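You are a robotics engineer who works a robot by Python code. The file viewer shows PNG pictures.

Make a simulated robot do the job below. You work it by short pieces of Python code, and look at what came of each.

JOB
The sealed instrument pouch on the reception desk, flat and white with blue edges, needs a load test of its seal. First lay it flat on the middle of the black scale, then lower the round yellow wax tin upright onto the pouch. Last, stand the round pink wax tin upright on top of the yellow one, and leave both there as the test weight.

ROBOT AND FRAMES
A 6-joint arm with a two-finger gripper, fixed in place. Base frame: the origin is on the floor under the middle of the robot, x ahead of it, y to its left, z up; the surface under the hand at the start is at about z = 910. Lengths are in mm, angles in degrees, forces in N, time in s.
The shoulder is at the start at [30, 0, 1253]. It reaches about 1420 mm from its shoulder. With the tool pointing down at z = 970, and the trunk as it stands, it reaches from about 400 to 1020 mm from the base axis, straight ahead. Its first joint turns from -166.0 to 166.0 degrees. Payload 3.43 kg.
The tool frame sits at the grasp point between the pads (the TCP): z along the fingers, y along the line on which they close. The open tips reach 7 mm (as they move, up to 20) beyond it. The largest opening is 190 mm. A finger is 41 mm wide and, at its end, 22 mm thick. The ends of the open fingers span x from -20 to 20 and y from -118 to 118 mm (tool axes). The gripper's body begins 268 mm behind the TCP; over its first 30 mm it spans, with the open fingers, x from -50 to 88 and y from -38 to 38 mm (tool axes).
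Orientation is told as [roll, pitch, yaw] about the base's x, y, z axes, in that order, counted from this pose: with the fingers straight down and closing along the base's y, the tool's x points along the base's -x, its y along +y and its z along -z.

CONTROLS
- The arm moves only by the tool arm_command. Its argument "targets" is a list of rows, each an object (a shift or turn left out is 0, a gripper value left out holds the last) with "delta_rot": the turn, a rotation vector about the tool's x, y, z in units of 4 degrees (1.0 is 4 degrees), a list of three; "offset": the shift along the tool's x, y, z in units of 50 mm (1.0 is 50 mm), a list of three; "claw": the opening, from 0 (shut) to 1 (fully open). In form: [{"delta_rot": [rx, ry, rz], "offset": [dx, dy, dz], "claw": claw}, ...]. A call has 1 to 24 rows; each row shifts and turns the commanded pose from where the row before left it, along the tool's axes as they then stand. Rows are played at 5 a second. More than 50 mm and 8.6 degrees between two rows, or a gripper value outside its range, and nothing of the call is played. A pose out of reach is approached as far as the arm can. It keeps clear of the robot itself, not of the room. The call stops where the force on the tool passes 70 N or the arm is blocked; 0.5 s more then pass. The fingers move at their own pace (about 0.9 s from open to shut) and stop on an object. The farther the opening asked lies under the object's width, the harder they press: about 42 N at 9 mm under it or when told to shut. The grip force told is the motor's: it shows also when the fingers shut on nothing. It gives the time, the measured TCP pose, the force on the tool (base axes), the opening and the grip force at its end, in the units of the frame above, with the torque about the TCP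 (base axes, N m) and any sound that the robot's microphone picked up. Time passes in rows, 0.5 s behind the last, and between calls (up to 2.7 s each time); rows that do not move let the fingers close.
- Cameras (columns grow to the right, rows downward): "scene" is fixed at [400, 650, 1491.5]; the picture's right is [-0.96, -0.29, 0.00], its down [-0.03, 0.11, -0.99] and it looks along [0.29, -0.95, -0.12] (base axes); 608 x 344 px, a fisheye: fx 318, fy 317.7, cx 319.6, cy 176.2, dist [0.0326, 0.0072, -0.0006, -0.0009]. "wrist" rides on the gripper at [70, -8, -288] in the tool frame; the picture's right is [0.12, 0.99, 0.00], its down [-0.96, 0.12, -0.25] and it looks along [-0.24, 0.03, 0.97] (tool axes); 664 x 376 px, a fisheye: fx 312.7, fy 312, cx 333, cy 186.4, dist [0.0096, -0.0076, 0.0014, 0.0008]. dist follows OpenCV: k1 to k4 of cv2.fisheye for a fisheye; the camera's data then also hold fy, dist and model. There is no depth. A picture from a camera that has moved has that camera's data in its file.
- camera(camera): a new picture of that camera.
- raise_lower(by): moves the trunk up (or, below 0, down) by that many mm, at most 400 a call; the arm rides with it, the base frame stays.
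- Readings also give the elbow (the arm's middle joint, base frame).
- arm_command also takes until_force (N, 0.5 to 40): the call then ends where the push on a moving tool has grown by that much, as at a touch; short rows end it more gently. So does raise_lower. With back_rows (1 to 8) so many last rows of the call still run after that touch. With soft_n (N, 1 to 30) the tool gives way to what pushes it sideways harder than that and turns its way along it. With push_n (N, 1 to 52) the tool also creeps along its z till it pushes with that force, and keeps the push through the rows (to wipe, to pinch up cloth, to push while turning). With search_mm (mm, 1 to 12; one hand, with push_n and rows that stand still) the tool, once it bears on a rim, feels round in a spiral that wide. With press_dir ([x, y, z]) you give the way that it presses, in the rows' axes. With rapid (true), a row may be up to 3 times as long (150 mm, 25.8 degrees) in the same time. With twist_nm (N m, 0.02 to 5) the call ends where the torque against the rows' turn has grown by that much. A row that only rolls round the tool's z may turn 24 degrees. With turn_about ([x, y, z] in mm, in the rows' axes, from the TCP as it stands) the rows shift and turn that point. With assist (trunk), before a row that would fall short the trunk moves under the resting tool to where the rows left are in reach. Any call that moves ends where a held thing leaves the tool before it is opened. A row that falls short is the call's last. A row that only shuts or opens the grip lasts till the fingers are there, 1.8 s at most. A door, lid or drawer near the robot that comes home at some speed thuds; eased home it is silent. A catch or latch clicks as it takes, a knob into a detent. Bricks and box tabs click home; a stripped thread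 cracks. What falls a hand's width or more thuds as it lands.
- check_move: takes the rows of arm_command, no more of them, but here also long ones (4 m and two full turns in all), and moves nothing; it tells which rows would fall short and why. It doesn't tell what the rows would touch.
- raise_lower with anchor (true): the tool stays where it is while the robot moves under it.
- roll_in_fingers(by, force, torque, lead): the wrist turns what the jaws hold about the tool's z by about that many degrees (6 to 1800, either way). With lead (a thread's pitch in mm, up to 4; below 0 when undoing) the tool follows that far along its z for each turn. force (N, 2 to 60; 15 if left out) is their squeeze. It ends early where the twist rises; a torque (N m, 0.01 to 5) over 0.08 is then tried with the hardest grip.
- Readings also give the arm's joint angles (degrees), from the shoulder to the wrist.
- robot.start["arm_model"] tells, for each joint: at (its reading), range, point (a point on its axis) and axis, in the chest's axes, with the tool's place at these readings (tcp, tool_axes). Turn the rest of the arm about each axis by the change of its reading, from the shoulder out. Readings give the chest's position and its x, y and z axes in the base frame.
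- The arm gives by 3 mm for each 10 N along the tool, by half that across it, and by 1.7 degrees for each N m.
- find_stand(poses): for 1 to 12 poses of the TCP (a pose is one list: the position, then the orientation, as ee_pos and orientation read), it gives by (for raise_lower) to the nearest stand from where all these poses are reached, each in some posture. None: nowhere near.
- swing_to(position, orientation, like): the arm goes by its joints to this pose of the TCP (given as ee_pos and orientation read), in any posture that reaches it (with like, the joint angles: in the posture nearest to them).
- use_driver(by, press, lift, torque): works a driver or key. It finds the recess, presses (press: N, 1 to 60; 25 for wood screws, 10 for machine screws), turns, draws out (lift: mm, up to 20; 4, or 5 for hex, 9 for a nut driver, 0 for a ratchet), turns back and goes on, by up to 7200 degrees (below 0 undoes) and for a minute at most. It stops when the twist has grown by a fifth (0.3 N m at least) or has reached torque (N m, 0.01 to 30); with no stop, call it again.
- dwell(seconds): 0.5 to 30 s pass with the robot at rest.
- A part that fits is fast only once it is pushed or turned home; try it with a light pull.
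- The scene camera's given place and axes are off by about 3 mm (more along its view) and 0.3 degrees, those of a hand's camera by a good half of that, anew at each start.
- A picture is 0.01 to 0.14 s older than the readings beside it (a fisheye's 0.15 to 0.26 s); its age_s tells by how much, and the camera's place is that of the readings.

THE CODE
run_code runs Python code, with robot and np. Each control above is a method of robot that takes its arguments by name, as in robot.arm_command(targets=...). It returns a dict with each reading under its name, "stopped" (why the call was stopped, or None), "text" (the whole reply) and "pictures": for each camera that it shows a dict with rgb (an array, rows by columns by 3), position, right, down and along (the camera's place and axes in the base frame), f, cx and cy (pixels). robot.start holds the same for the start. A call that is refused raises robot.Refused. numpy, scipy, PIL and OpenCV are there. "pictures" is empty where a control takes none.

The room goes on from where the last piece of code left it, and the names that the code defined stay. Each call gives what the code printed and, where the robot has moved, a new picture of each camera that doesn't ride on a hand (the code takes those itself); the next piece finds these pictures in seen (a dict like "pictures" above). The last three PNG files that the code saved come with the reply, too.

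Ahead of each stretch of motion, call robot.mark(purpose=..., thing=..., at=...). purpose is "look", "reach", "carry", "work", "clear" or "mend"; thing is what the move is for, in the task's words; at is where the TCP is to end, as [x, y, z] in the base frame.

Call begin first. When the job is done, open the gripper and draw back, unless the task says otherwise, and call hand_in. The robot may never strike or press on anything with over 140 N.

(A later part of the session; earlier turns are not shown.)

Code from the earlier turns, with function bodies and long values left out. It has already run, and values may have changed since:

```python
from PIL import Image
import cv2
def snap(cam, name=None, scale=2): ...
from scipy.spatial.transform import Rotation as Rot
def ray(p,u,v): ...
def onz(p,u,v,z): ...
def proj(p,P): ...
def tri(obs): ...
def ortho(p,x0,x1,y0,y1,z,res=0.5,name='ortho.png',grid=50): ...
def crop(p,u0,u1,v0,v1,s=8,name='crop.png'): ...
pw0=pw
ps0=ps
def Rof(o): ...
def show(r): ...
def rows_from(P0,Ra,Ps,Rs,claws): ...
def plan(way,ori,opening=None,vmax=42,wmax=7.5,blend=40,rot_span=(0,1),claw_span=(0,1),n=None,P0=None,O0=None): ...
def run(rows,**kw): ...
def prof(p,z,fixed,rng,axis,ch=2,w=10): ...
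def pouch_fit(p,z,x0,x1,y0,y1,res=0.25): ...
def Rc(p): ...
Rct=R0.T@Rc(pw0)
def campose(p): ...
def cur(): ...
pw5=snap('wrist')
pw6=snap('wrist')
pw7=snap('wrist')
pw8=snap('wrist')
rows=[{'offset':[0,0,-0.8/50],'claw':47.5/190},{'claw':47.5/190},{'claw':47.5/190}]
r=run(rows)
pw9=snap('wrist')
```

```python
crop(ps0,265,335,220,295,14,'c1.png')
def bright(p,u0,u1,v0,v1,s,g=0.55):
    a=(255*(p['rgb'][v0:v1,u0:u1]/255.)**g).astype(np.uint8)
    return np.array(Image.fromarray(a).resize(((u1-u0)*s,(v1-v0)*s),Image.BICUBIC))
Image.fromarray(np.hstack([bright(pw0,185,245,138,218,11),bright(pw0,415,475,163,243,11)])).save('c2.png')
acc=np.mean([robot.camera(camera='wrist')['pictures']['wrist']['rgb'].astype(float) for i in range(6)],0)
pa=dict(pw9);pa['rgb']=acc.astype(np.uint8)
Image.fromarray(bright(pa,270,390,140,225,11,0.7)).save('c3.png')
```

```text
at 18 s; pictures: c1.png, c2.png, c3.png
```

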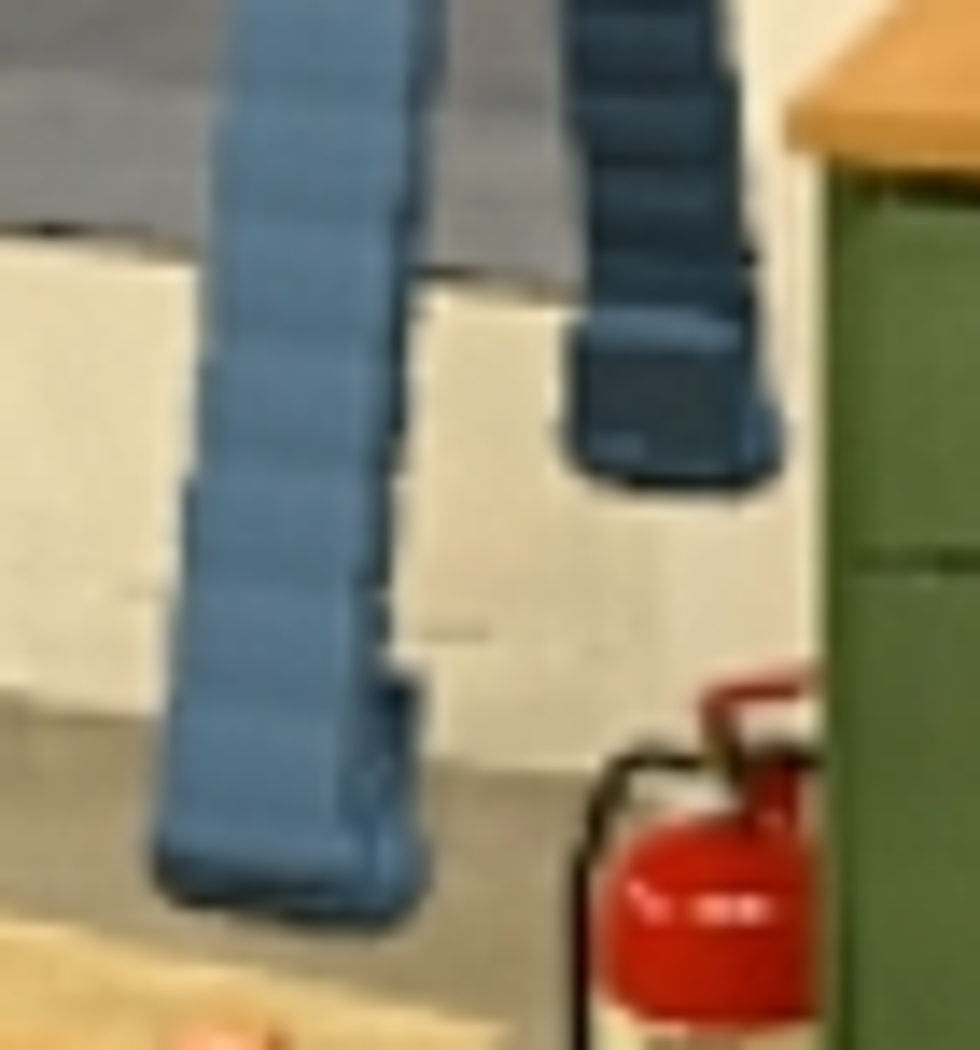

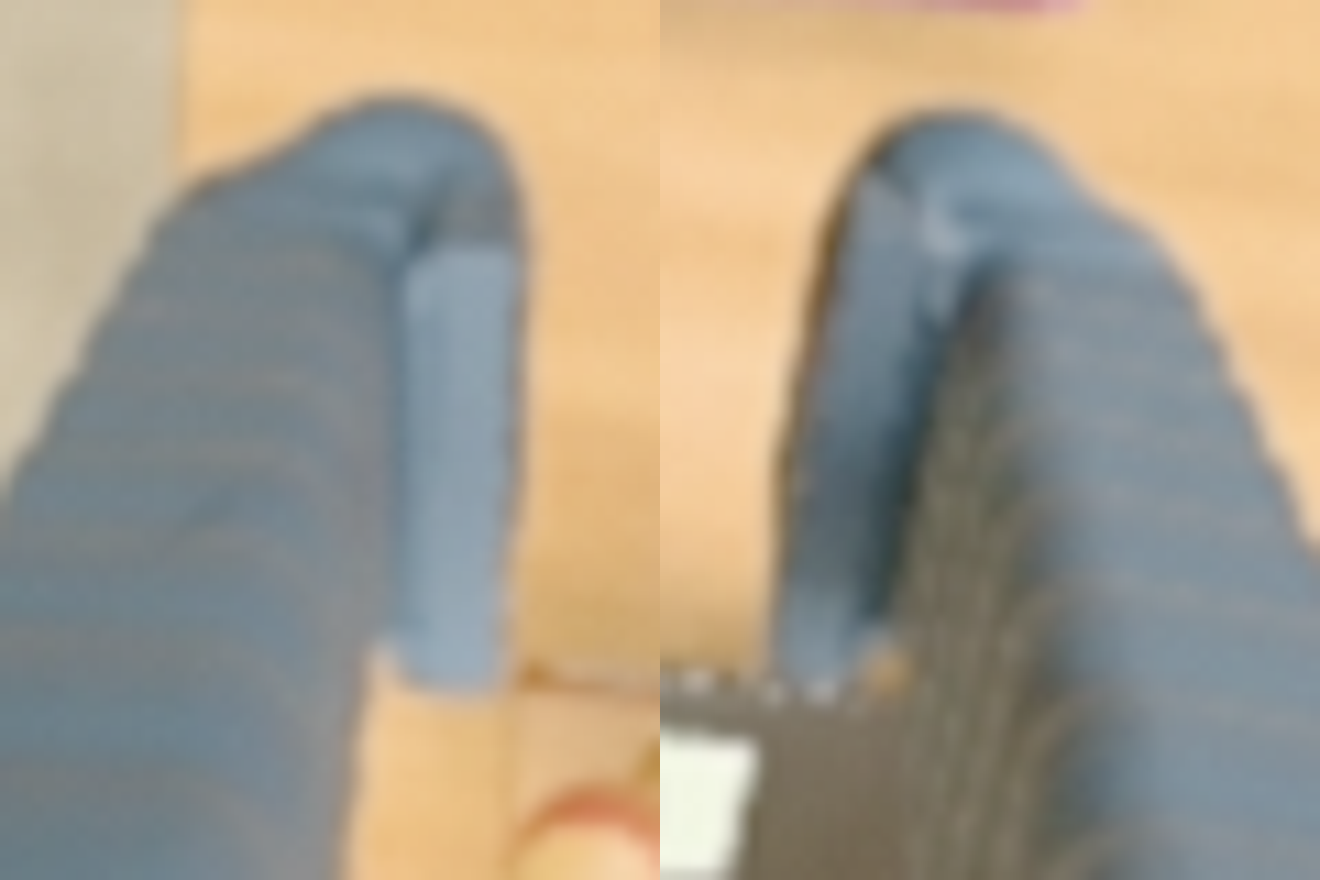

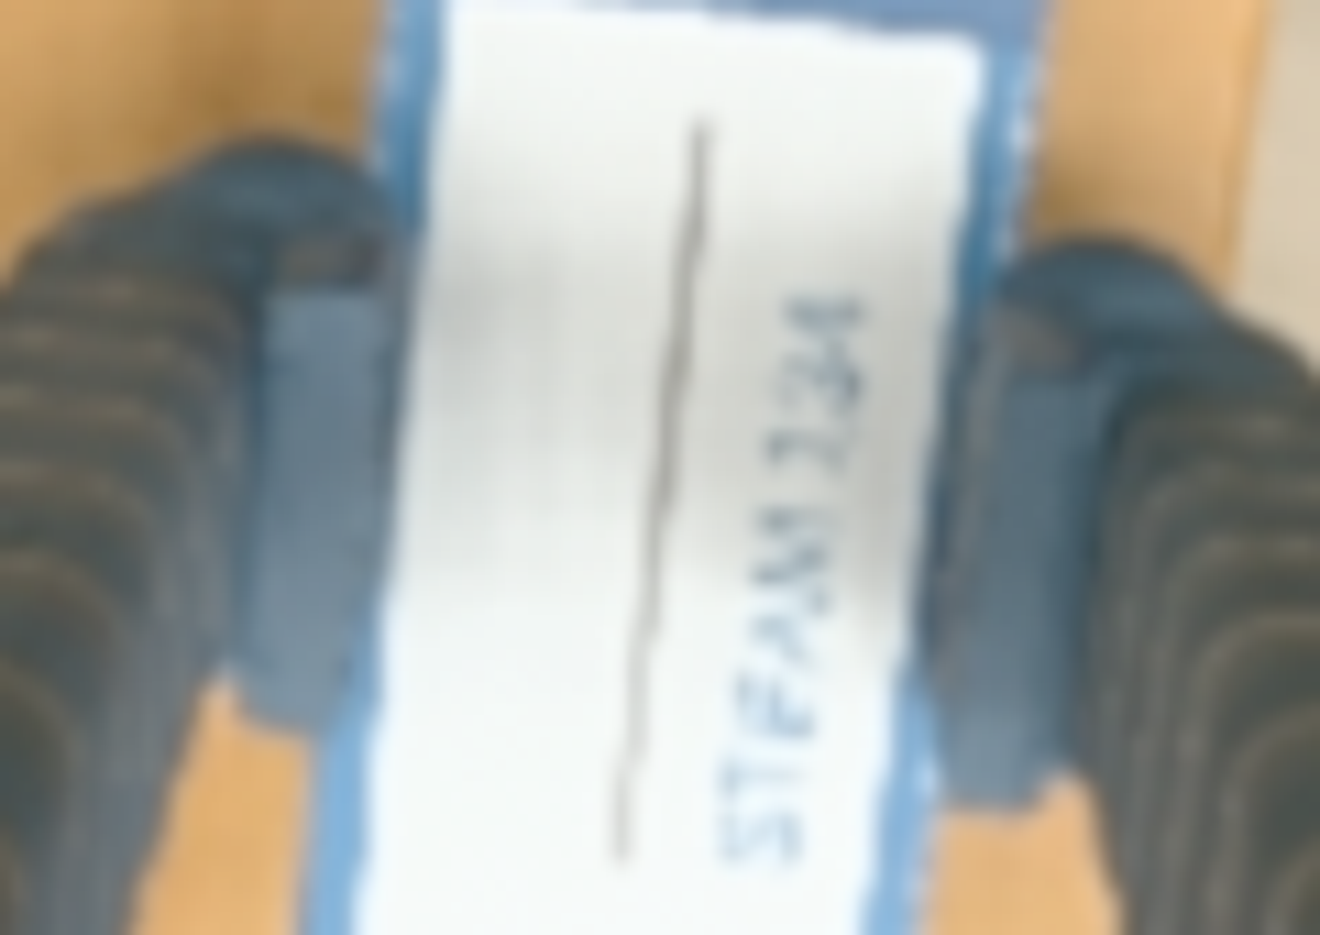

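```python
from scipy.optimize import least_squares
from scipy import ndimage as ndi
print(robot.camera(camera='wrist')['text'])
def tool_ray(u,v):
    d=Rct@(Rc(pw0).T@ray(pw0,u,v));return d
Ct=np.array([70,-8,-288.])
def tool_pt(u,v,z):
    d=tool_ray(u,v);return Ct+d*(z-Ct[2])/d[2]
print('open apex',tool_pt(220.9,146.1,-4),tool_pt(441.3,172.3,-4))
print('48 apex',tool_pt(270+265/11-.5,140+135/11-.5,9),tool_pt(270+1100/11-.5,140+235/11-.5,9))
print('48 pad top inner',tool_pt(270+385/11-.5,140+295/11-.5,-15),tool_pt(270+1005/11-.5,140+360/11-.5,-15),tool_pt(270+325/11-.5,140+735/11-.5,-15),tool_pt(270+945/11-.5,140+810/11-.5,-15))
# relative camera motion pw7->pw8,pw9 through tracked features (depth from pw4/pw1 pairs)
g=lambda p: cv2.cvtColor(p['rgb'],cv2.COLOR_RGB2GRAY)
def nrm(p):
    a=g(p).astype(np.float32);b=a/ndi.gaussian_filter(a,12)
    return np.clip(b*110,0,255).astype(np.uint8)
mask=np.full((376,664),255,np.uint8)
cv2.fillPoly(mask,[np.array([[100,376],[245,140],[310,140],[310,220],[270,376]]),np.array([[365,376],[345,220],[350,150],[410,150],[540,376]])],0)
mask[:8]=0;mask[-8:]=0;mask[:,:25]=0;mask[:,-25:]=0
f=cv2.goodFeaturesToTrack(nrm(pw7),200,0.03,6,mask=mask)
def trk(a,b,f):
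    q,st,e=cv2.calcOpticalFlowPyrLK(nrm(a),nrm(b),f,None,winSize=(13,13),maxLevel=3)
    f2,st2,e=cv2.calcOpticalFlowPyrLK(nrm(b),nrm(a),q,None,winSize=(13,13),maxLevel=3)
    return q[:,0],(np.linalg.norm(f2-f,axis=2)[:,0]<0.3)
views=[pw7,pw5,pw6,pw8,pw9,pa]
Q=[f[:,0]];ok=np.ones(len(f),bool)
for v in views[1:]:
    q,o=trk(pw7,v,f);Q.append(q);ok&=o
Q=np.array(Q)[:,ok]
X=np.array([tri([(pw7,*Q[0,i]),(pw5,*Q[1,i])])[0] for i in range(Q.shape[1])])
k=(X[:,2]<1150)&(X[:,2]>-500);X=X[k];Q=Q[:,k];print(len(X))
def pert(p,x):
    q=dict(p);R=Rot.from_rotvec(np.radians(x[3:])).as_matrix()
    q['position']=np.array(p['position'])+x[:3]
    for kk in ('right','down','along'): q[kk]=R@p[kk]
    return q
def res(x):
    c=x[:36].reshape(6,6);P=x[36:].reshape(-1,3)
    return np.concatenate([((proj(pert(v,c[i]),P)-Q[i])/0.15).ravel() for i,v in enumerate(views)]+[(c/np.array([.7,.7,.7,.12,.12,.12])).ravel()])
s=least_squares(res,np.r_[np.zeros(36),X.ravel()],loss='soft_l1',x_scale='jac',max_nfev=60)
for i,v in enumerate(views): print([np.round(a,2) for a in campose(pert(v,s.x[6*i:6*i+6]))],pouch_fit(pert(v,s.x[6*i:6*i+6]),916,518,660,300,540))
print(np.median(abs(s.fun)))
```

```text
taken
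open apex [  25.01852053 -109.71708692   -4.        ] [ 24.50611664 102.89995265  -4.        ]
48 apex [ 24.66879682 -40.490386     9.        ] [24.43774527 33.21666769  9.        ]
48 pad top inner [ 16.36846657 -26.90402564 -15.        ] [ 16.94320227  23.634084   -15.        ] [-21.50024676 -28.34141521 -15.        ] [-21.94162558  24.05247776 -15.        ]
60
[array([562.25, 403.18, 928.92]), array([-2.000e-02, -2.400e-01,  8.917e+01])] ((563.7954711914062, 400.3134765625), (128.92835998535156, 58.51966094970703), 89.31793975830078)
[array([581.87, 429.41, 938.57]), array([6.000e-02, 2.600e-01, 9.005e+01])] ((563.1834716796875, 399.57061767578125), (129.05101013183594, 59.10840606689453), 89.20793914794922)
[array([562.76, 403.79, 938.75]), array([-7.000e-02, -5.100e-01,  8.918e+01])] ((564.3060302734375, 400.3416748046875), (128.71392822265625, 58.802696228027344), 89.21517944335938)
[array([562.13, 403.38, 930.56]), array([-0.3 , -0.41, 89.21])] ((564.1475219726562, 400.1778869628906), (128.73681640625, 57.936092376708984), 89.2838363647461)
[array([562.2 , 403.37, 932.34]), array([-0.31, -0.41, 89.21])] ((564.4224853515625, 400.19317626953125), (129.24130249023438, 58.76344299316406), 89.33533477783203)
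[array([562.2 , 403.38, 932.34]), array([-0.31, -0.41, 89.21])] ((564.189697265625, 400.2154541015625), (128.8029022216797, 58.4030876159668), 89.40319061279297)
0.29299615343660435
at 18 s; pictures: none, as the robot has not moved
```

```python
rows=[{'claw':42/190}]*5
r=run(rows)
pw10=snap('wrist')
crop(pw10,250,410,100,250,6,'c1.png')
print(campose(pw10),pouch_fit(pw10,916,518,660,300,540))
Pm=s.x[36:].reshape(-1,3)
def reloc(p):
    q,o=trk(pw7,p,Q[0][:,None,:].astype(np.float32))
    ss=least_squares(lambda x:np.r_[((proj(pert(p,x),Pm[o])-q[o])/0.15).ravel(),x/np.array([.7,.7,.7,.12,.12,.12])],np.zeros(6),loss='soft_l1')
    return pert(p,ss.x)
print(campose(reloc(pw9)),campose(reloc(pw10)))
```

```text
{'stopped': None, 'clock': 24.3, 'ee_pos': [561.9, 405.0, 933.2], 'orientation': [-0.3, -0.3, 89.1], 'ft_force': [0.0, -0.4, 8.8], 'ft_torque': [-0.04, 0.06, 0.04], 'opening': 41.5, 'finger_force': 0.0, 'joint angles': [-37.3, 37.4, 0.0, 107.8, 0.0, 34.4, -51.8]}
mean force [-0.24, -0.09, 8.94]
joints allow a turn about the tool's z of [220.0, -120.0]
(array([561.91725612, 403.9992695 , 933.6632131 ]), array([-0.27746837, -0.32250718, 89.26245441])) ((564.2030639648438, 400.8193359375), (129.49462890625, 59.27153778076172), 89.35625457763672)
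(array([562.19765565, 403.37393282, 932.33526984]), array([-0.31066786, -0.4143533 , 89.21119186])) (array([562.39085288, 403.44844198, 933.36756561]), array([-0.29284595, -0.40301735, 89.19995777]))
at 24 s; pictures: scene, wrist.png, c1.png
```

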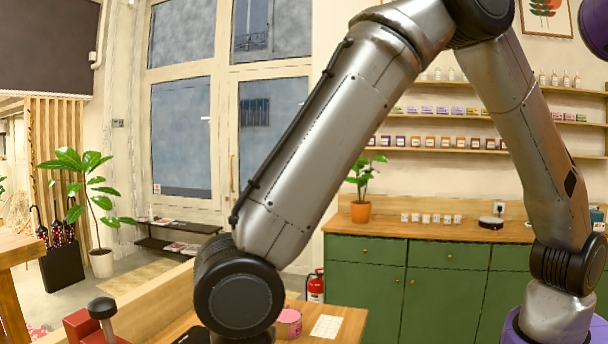

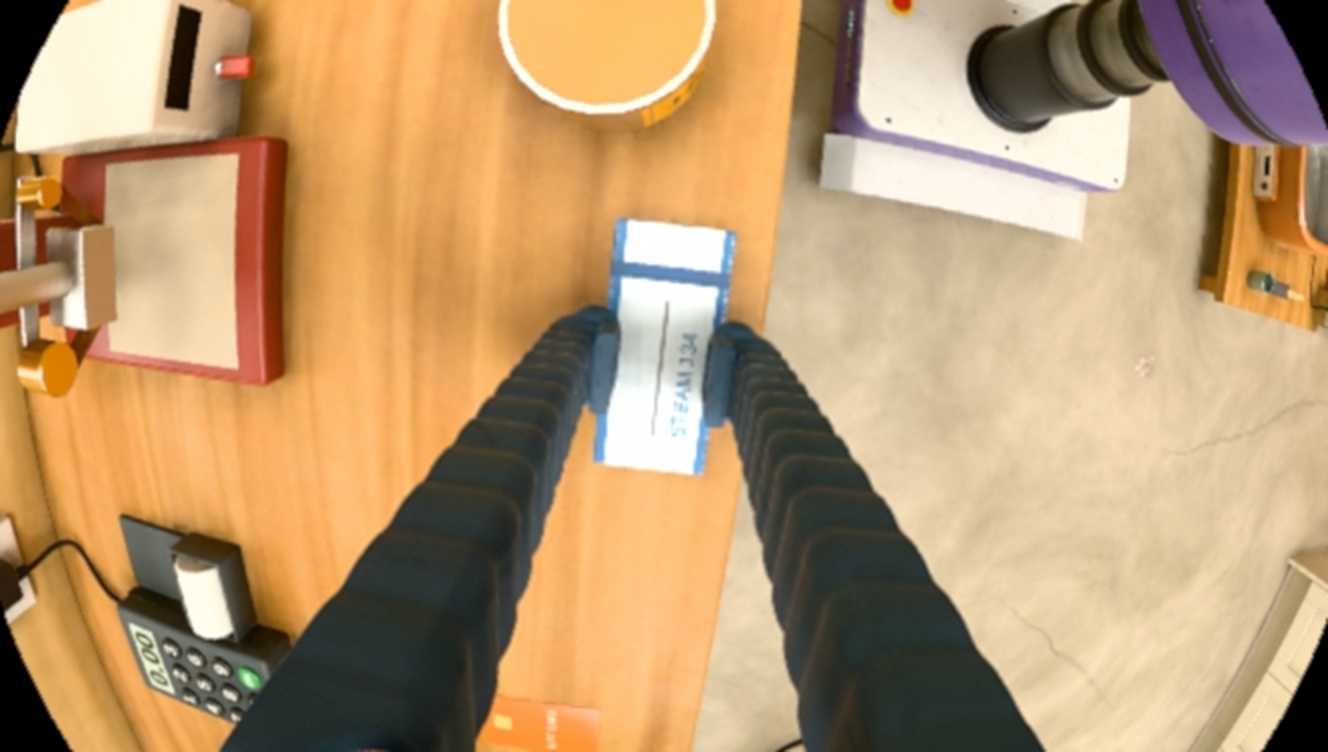

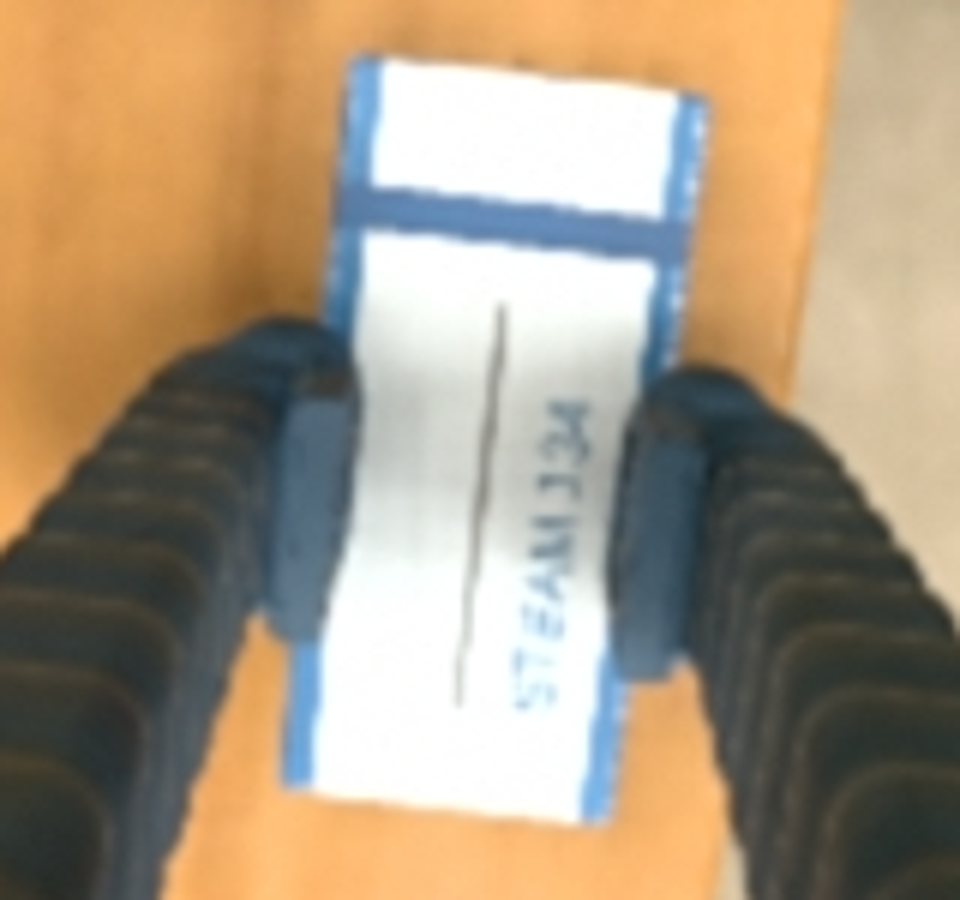

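```python
robot.mark(purpose='mend',thing='sealed instrument pouch: slide its end over the desk edge to grip it',at=[538,428,930])
r=run([{'claw':49/190},{'claw':55/190},{'claw':55/190,'offset':[0,0,1.2/50]},{'claw':55/190},{'claw':55/190}])
p=robot.camera(camera='wrist')['pictures']['wrist'];pr=reloc(p)
print(campose(pr),pouch_fit(pr,914,518,660,300,540))
def swivel(P,O,piv,da,N,level=True):
    w=np.array([min(1,(i+0.7)/2.5,(N-i-0.3)/2.5) for i in range(N)]);sx=np.cumsum(w)/w.sum()
    Ps=[];Rs=[]
    for t in sx:
        Rz=Rot.from_euler('z',da*t,degrees=True).as_matrix()
        Ps.append(piv+Rz@(P-piv));Rs.append(Rof([O[0]*(1-t),O[1]*(1-t),O[2]+da*t]))
    return rows_from(P,Rof(O),Ps,Rs,[None]*N)
if 53.5<r['opening']<57.5 and r['mean force'][2]<7 and campose(pr)[0][2]<930.8:
    P,O=campose(pr)
    r=run(swivel(P,O,P+[0,23,0],-45,10))
pw11=snap('wrist')
ortho(pw11,450,680,250,600,914,0.35,'o1.png')
print(campose(pw11))
```

```text
{'stopped': None, 'clock': 26.3, 'ee_pos': [562.0, 404.8, 928.8], 'orientation': [-0.1, -0.2, 89.1], 'ft_force': [0.4, -0.5, 1.7], 'ft_torque': [-0.03, 0.0, -0.02], 'opening': 54.2, 'finger_force': 0.0, 'joint angles': [-37.3, 37.8, 0.0, 107.6, 0.2, 34.4, -52.0]}
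mean force [-0.08, -0.16, 1.2]
joints allow a turn about the tool's z of [220.0, -120.0]
(array([562.30570177, 403.91824175, 929.8722451 ]), array([-5.22209635e-02, -2.32014348e-01,  8.91635863e+01])) ((564.0928955078125, 400.63006591796875), (130.33750915527344, 59.603797912597656), 89.1884994506836)
{'stopped': None, 'clock': 28.6, 'ee_pos': [544.3, 411.4, 932.0], 'orientation': [-0.3, 0.3, 44.4], 'ft_force': [-0.1, -0.1, 8.4], 'ft_torque': [-0.14, -0.04, 0.18], 'opening': 55.3, 'finger_force': 2.1, 'joint angles': [-38.9, 37.3, 0.0, 108.4, -0.8, 34.6, -4.8]}
joints allow a turn about the tool's z of [170.0, -160.0]
(array([546.02895619, 410.50666638, 931.94194053]), array([-0.35347912,  0.25958501, 44.39690441]))
at 29 s; pictures: scene, wrist.png, o1.png
```

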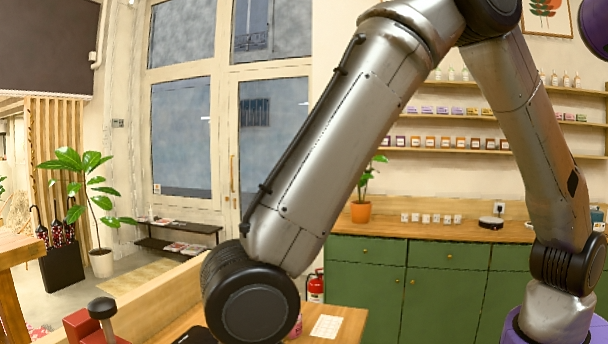

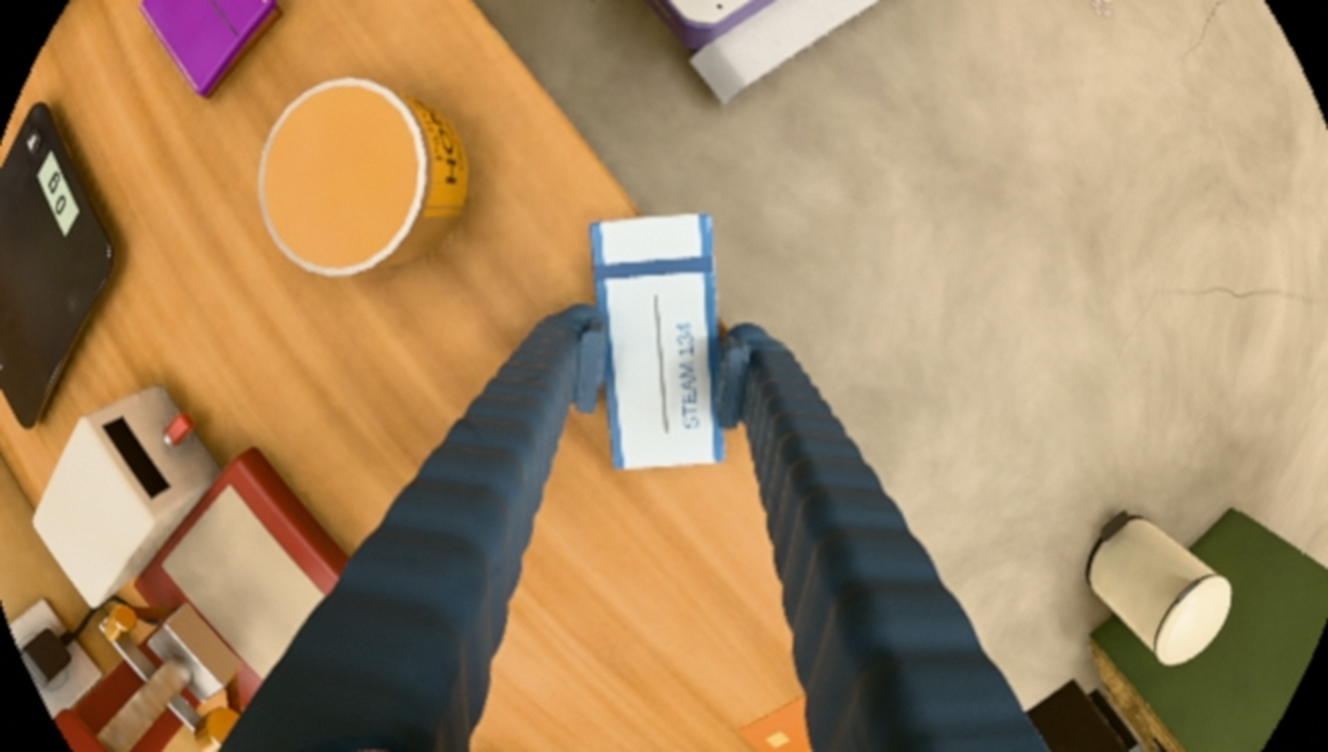

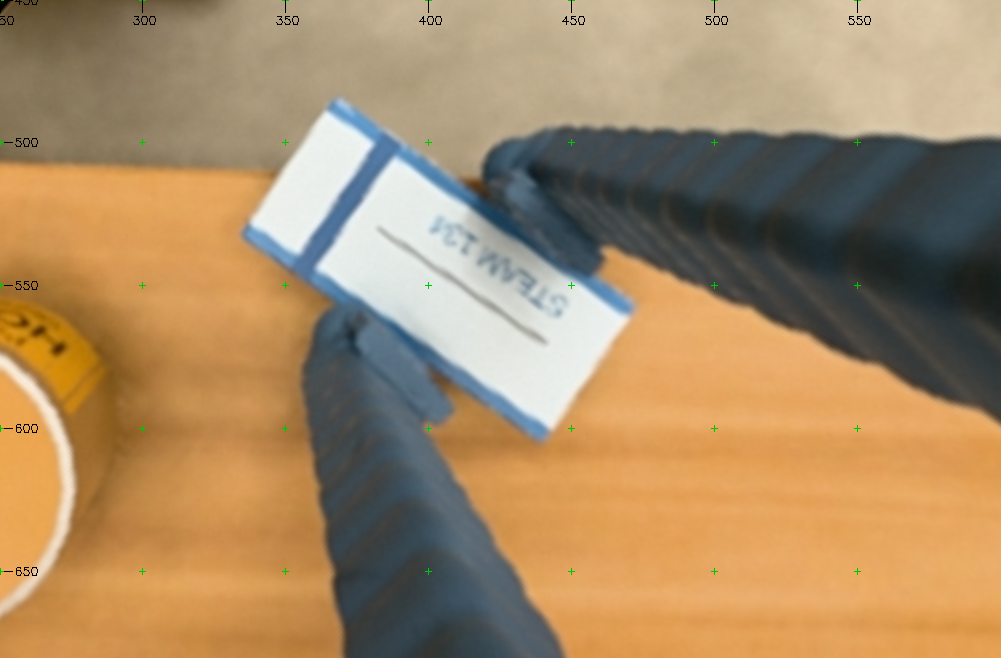

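```python
rr=robot.camera(camera='wrist');print(rr['text']);pw12=rr['pictures']['wrist']
ortho(pw12,450,680,250,600,914,0.35,'o1.png')
def pouch_fit2(p,z,x0,x1,y0,y1,res=0.25):
    im=ortho(p,x0,x1,y0,y1,z,res,None).astype(int)
    m=((im[...,2]>150)&(im[...,2]>im[...,0]-18)).astype(np.uint8)
    m=cv2.morphologyEx(m,cv2.MORPH_CLOSE,cv2.getStructuringElement(cv2.MORPH_ELLIPSE,(41,41)))
    n,lab,st,ce=cv2.connectedComponentsWithStats(m)
    k=1+np.argmax(st[1:,4]);pts=np.argwhere(lab==k).astype(np.float32)*res+np.array([x0,y0],np.float32)
    c,(a,b),ang=cv2.minAreaRect(pts)
    if a<b: a,b,ang=b,a,ang-90
    return np.round([c[0],c[1],a,b,ang],1)
print(campose(pw12),pouch_fit2(pw12,914,440,660,300,540),pouch_fit2(pw11,914,440,660,300,540))
```

```text
taken
(array([546.02895619, 410.50666638, 931.94194053]), array([-0.35347912,  0.25958501, 44.39690441])) [545.1 402.3 130.   63.   54.7] [543.4 403.6 129.3  60.1  55.6]
at 29 s; pictures: o1.png
```

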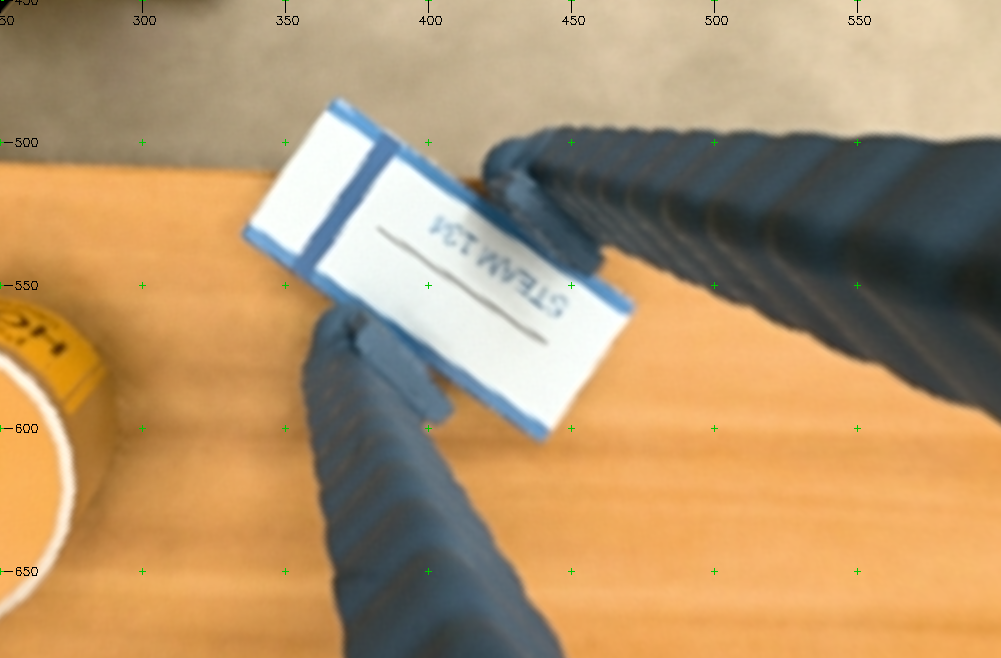

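```python
P,O=campose(pw12)
r=run(swivel(P,O,P+[0,-1,0],-55,15)+[{},{}])
pw13=snap('wrist')
ortho(pw13,450,680,250,600,914,0.35,'o1.png')
print(campose(pw13),pouch_fit2(pw13,914,440,660,300,540))
```

```text
{'stopped': None, 'clock': 32.0, 'ee_pos': [545.6, 411.2, 931.5], 'orientation': [0.0, -0.1, -10.8], 'ft_force': [1.2, 0.1, 7.6], 'ft_torque': [-0.1, 0.07, 0.07], 'opening': 55.3, 'finger_force': 1.7, 'joint angles': [-38.6, 37.1, 0.0, 108.8, 0.0, 33.9, 49.2]}
mean force [0.9, -1.71, 7.36]
joints allow a turn about the tool's z of [120.0, -220.0]
(array([546.9543545 , 409.15328458, 932.01923885]), array([  0.01256134,  -0.09582742, -10.6867061 ])) [538.6 407.5 129.7  61.    3.1]
at 32 s; pictures: scene, wrist.png, o1.png
```

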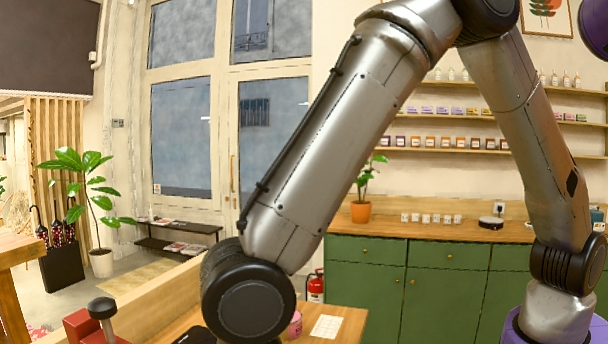

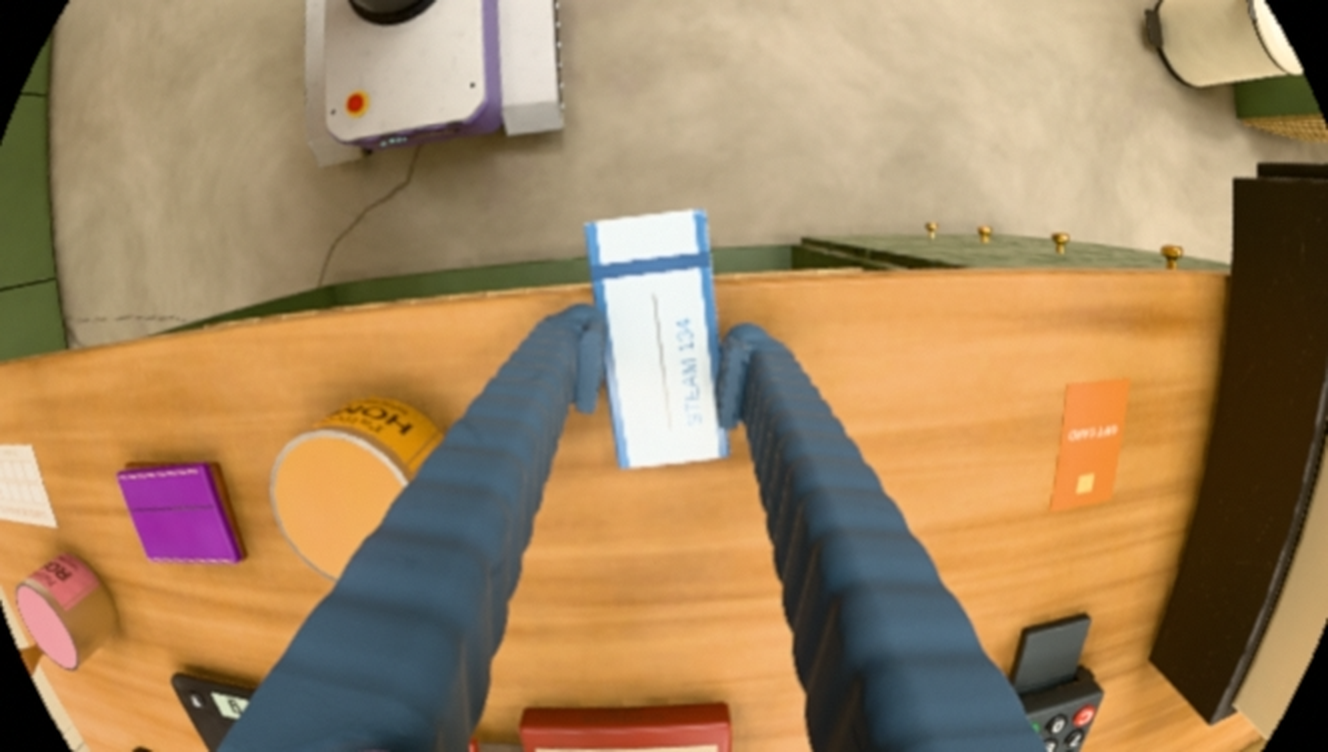

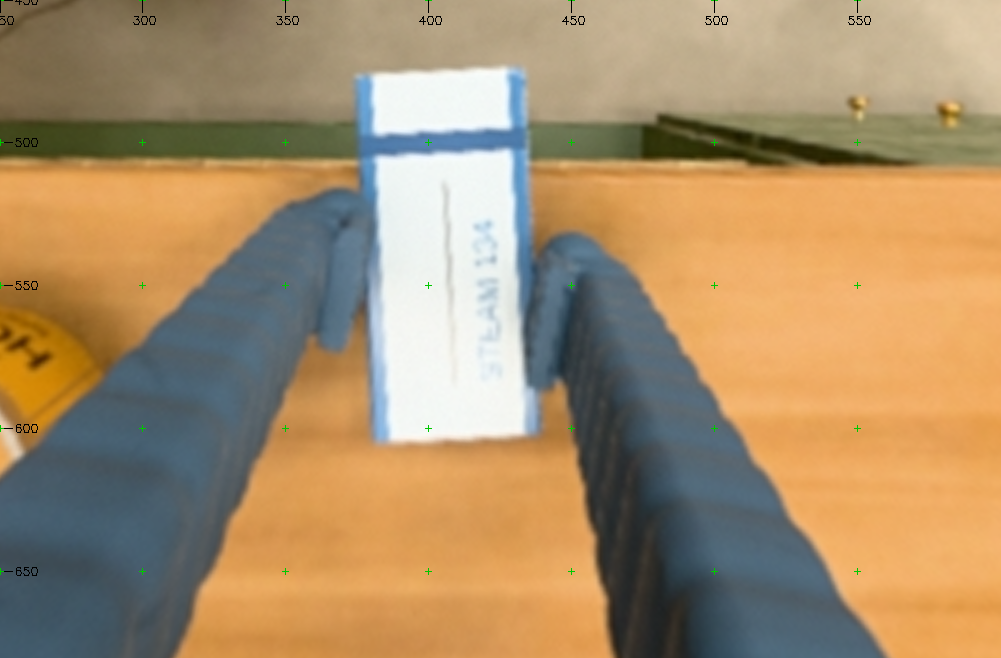

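```python
P,O=campose(pw13)
P=P-[0,0,2.2]
Ps=[P+np.array(d,float) for d in [[-2,0,0],[-4.5,0,0],[-6.5,0,0],[-6.5,0,1],[-6.5,0,5],[-7,0,8],[-14,-1,9],[-28,-2,9],[-44,-3,8.5],[-57,-3.5,7.5],[-63,-3.5,6],[-64,-3.5,4],[-64,-3.5,4]]]
yw=[O[2]]*5+[-9,-6,-3,0,2,3,3,3]
op=[55,55,55,55,60,70,78,78,78,78,78,78,78]
rows=rows_from(P,Rof(O),Ps,[Rof([0,0,a]) for a in yw],[a/190 for a in op])
robot.mark(purpose='mend',thing='sealed instrument pouch: grip its overhanging end',at=[483,405,920])
r=run(rows)
pw14=snap('wrist')
ortho(pw14,430,640,280,540,912,0.25,'o1.png')
print(campose(pw14),pouch_fit2(pw14,914,440,660,300,540))
```

```text
{'stopped': None, 'clock': 34.7, 'ee_pos': [482.4, 406.9, 932.7], 'orientation': [0.2, 0.1, 2.9], 'ft_force': [-0.9, -0.1, -0.4], 'ft_torque': [0.03, 0.04, -0.01], 'opening': 78.1, 'finger_force': 0.0, 'joint angles': [-41.9, 33.8, 0.0, 116.5, 0.5, 29.5, 38.5]}
joints allow a turn about the tool's z of [130.0, -210.0]
(array([482.6378013 , 405.67931484, 932.0357416 ]), array([0.22071049, 0.07979782, 2.95013916])) [531.9 407.4 128.2  58.2   1.8]
at 35 s; pictures: scene, wrist.png, o1.png
```

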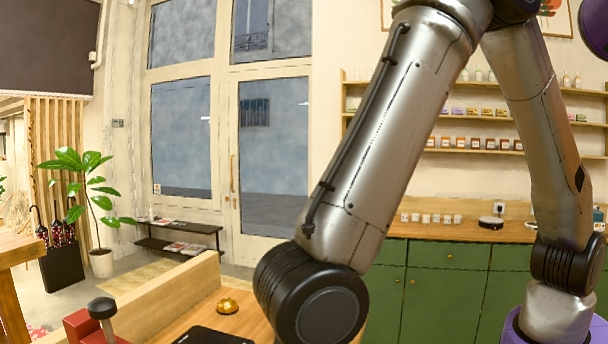

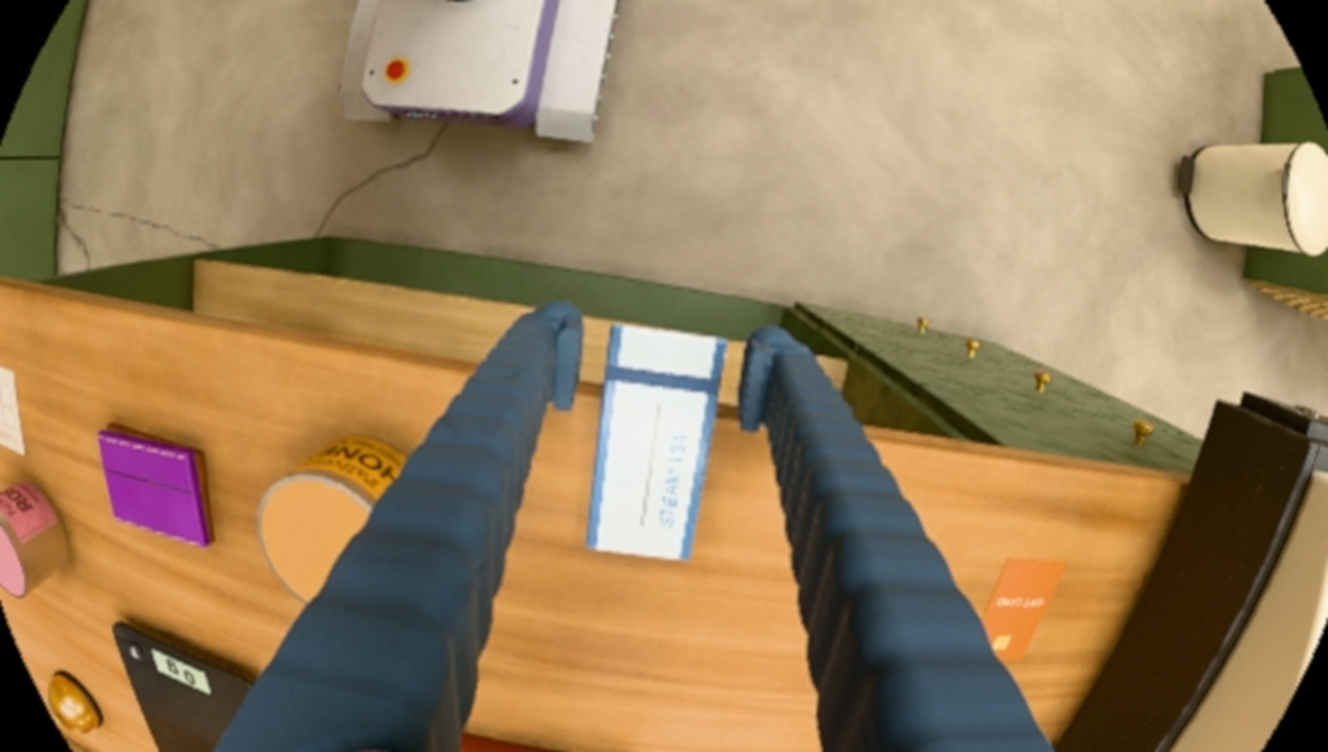

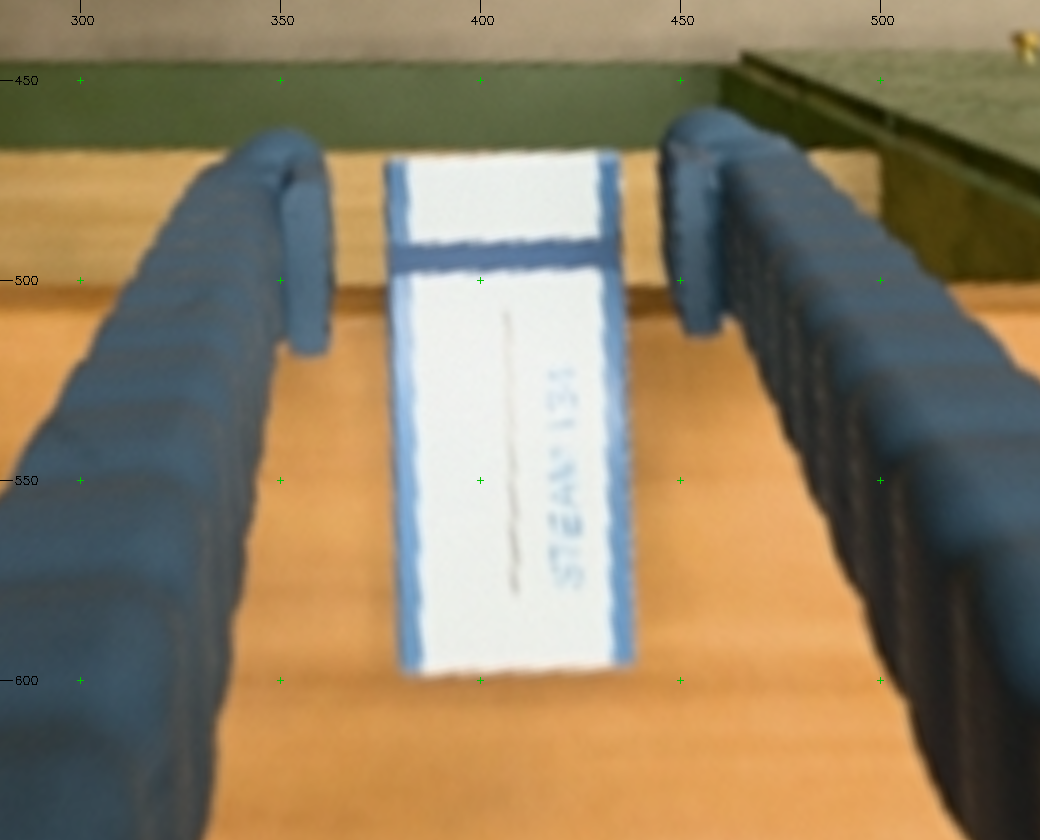

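```python
P,O=cur()
r=run(plan([P+[-1.8,1.7,-3],P+[-1.8,1.7,-12.5]],[0,0,1.8],opening=70,P0=P,O0=O,n=5,blend=3),until_force=4)
if r['stopped'] is None:
    r=run([{'claw':a/190} for a in (64,59,55,51,51,51)])
pw15=snap('wrist')
ortho(pw15,430,640,280,540,912,0.25,'o1.png')
print(campose(pw15),pouch_fit2(pw15,914,440,660,300,540))
```

```text
{'stopped': None, 'clock': 36.1, 'ee_pos': [480.5, 409.0, 921.2], 'orientation': [0.2, 0.2, 2.1], 'ft_force': [0.1, 0.1, 0.1], 'ft_torque': [-0.04, 0.0, 0.02], 'opening': 70.7, 'finger_force': 0.0, 'joint angles': [-42.1, 34.9, 0.0, 116.6, 0.6, 28.5, 39.4]}
joints allow a turn about the tool's z of [130.0, -210.0]
{'stopped': None, 'clock': 38.3, 'ee_pos': [480.2, 409.2, 921.4], 'orientation': [-0.1, -0.3, 1.4], 'ft_force': [-0.7, 0.4, 0.8], 'ft_torque': [0.01, 0.01, 0.0], 'opening': 59.8, 'finger_force': 32.0, 'joint angles': [-42.5, 34.8, 0.0, 116.7, -0.6, 28.3, 41.5]}
mean force [0.18, -0.32, 0.03]
joints allow a turn about the tool's z of [130.0, -210.0]
(array([480.13372509, 407.95839114, 919.89001215]), array([-0.15006626, -0.33162421,  1.61165391])) [533.7 403.6 130.5  67.4   3.2]
at 38 s; pictures: scene, wrist.png, o1.png
```

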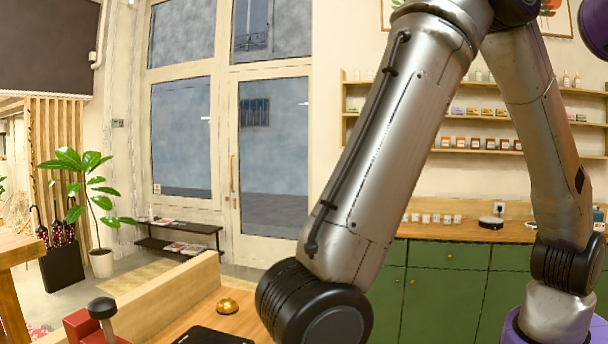

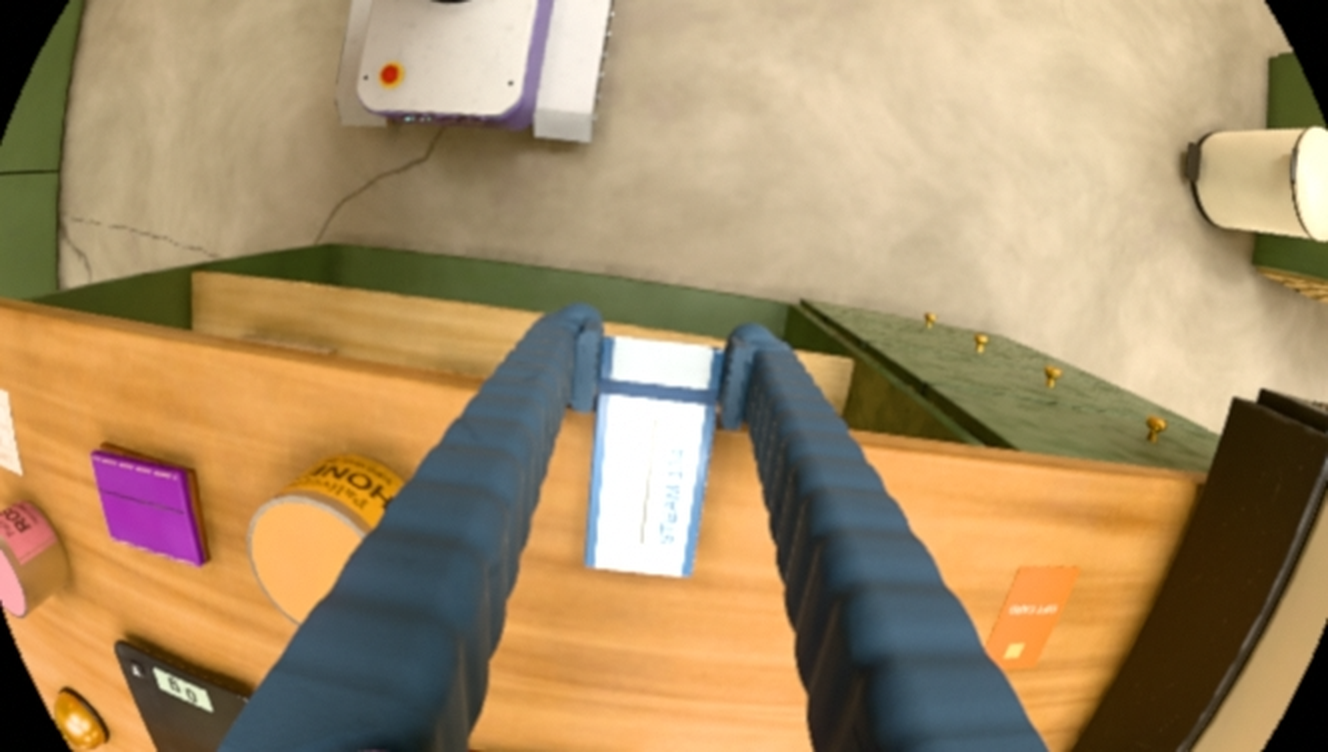

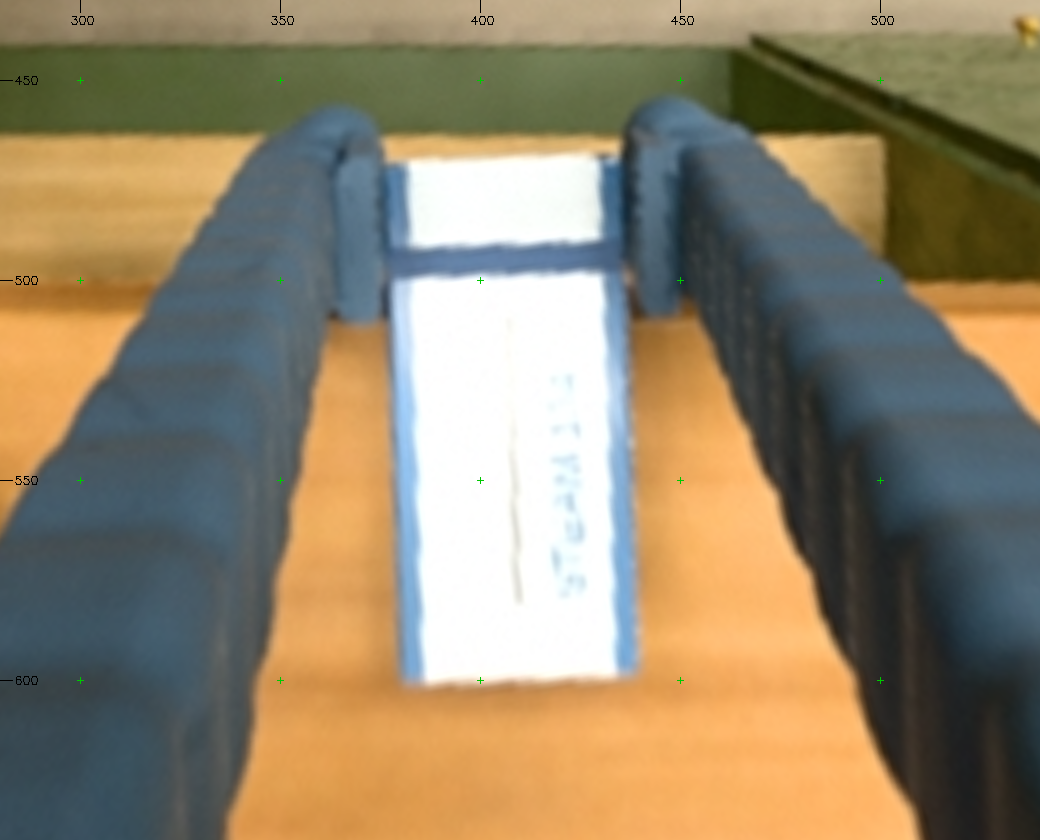

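```python
robot.mark(purpose='carry',thing='sealed instrument pouch to the middle of the black scale',at=[833,55,950])
P,O=cur()
r=run(plan([P+[0,0,22],P+[35,-8,45]],[0,0,1.2],P0=P,O0=O,n=6,blend=10))
pw16=snap('wrist')
Image.fromarray(np.hstack([bright(pw15,270,395,140,300,5,1),bright(pw16,270,395,140,300,5,1)])).save('c1.png')
ortho(pw0,750,1030,-60,180,928,0.3,'o1.png')
```

```text
{'stopped': None, 'clock': 40.0, 'ee_pos': [515.9, 400.8, 964.9], 'orientation': [0.4, 0.4, 1.7], 'ft_force': [-0.4, -0.3, -0.4], 'ft_torque': [0.0, 0.04, -0.02], 'opening': 59.8, 'finger_force': 32.4, 'joint angles': [-39.3, 32.7, 0.0, 112.2, 0.7, 35.3, 37.1]}
joints allow a turn about the tool's z of [130.0, -210.0]
at 40 s; pictures: scene, wrist.png, c1.png, o1.png
```

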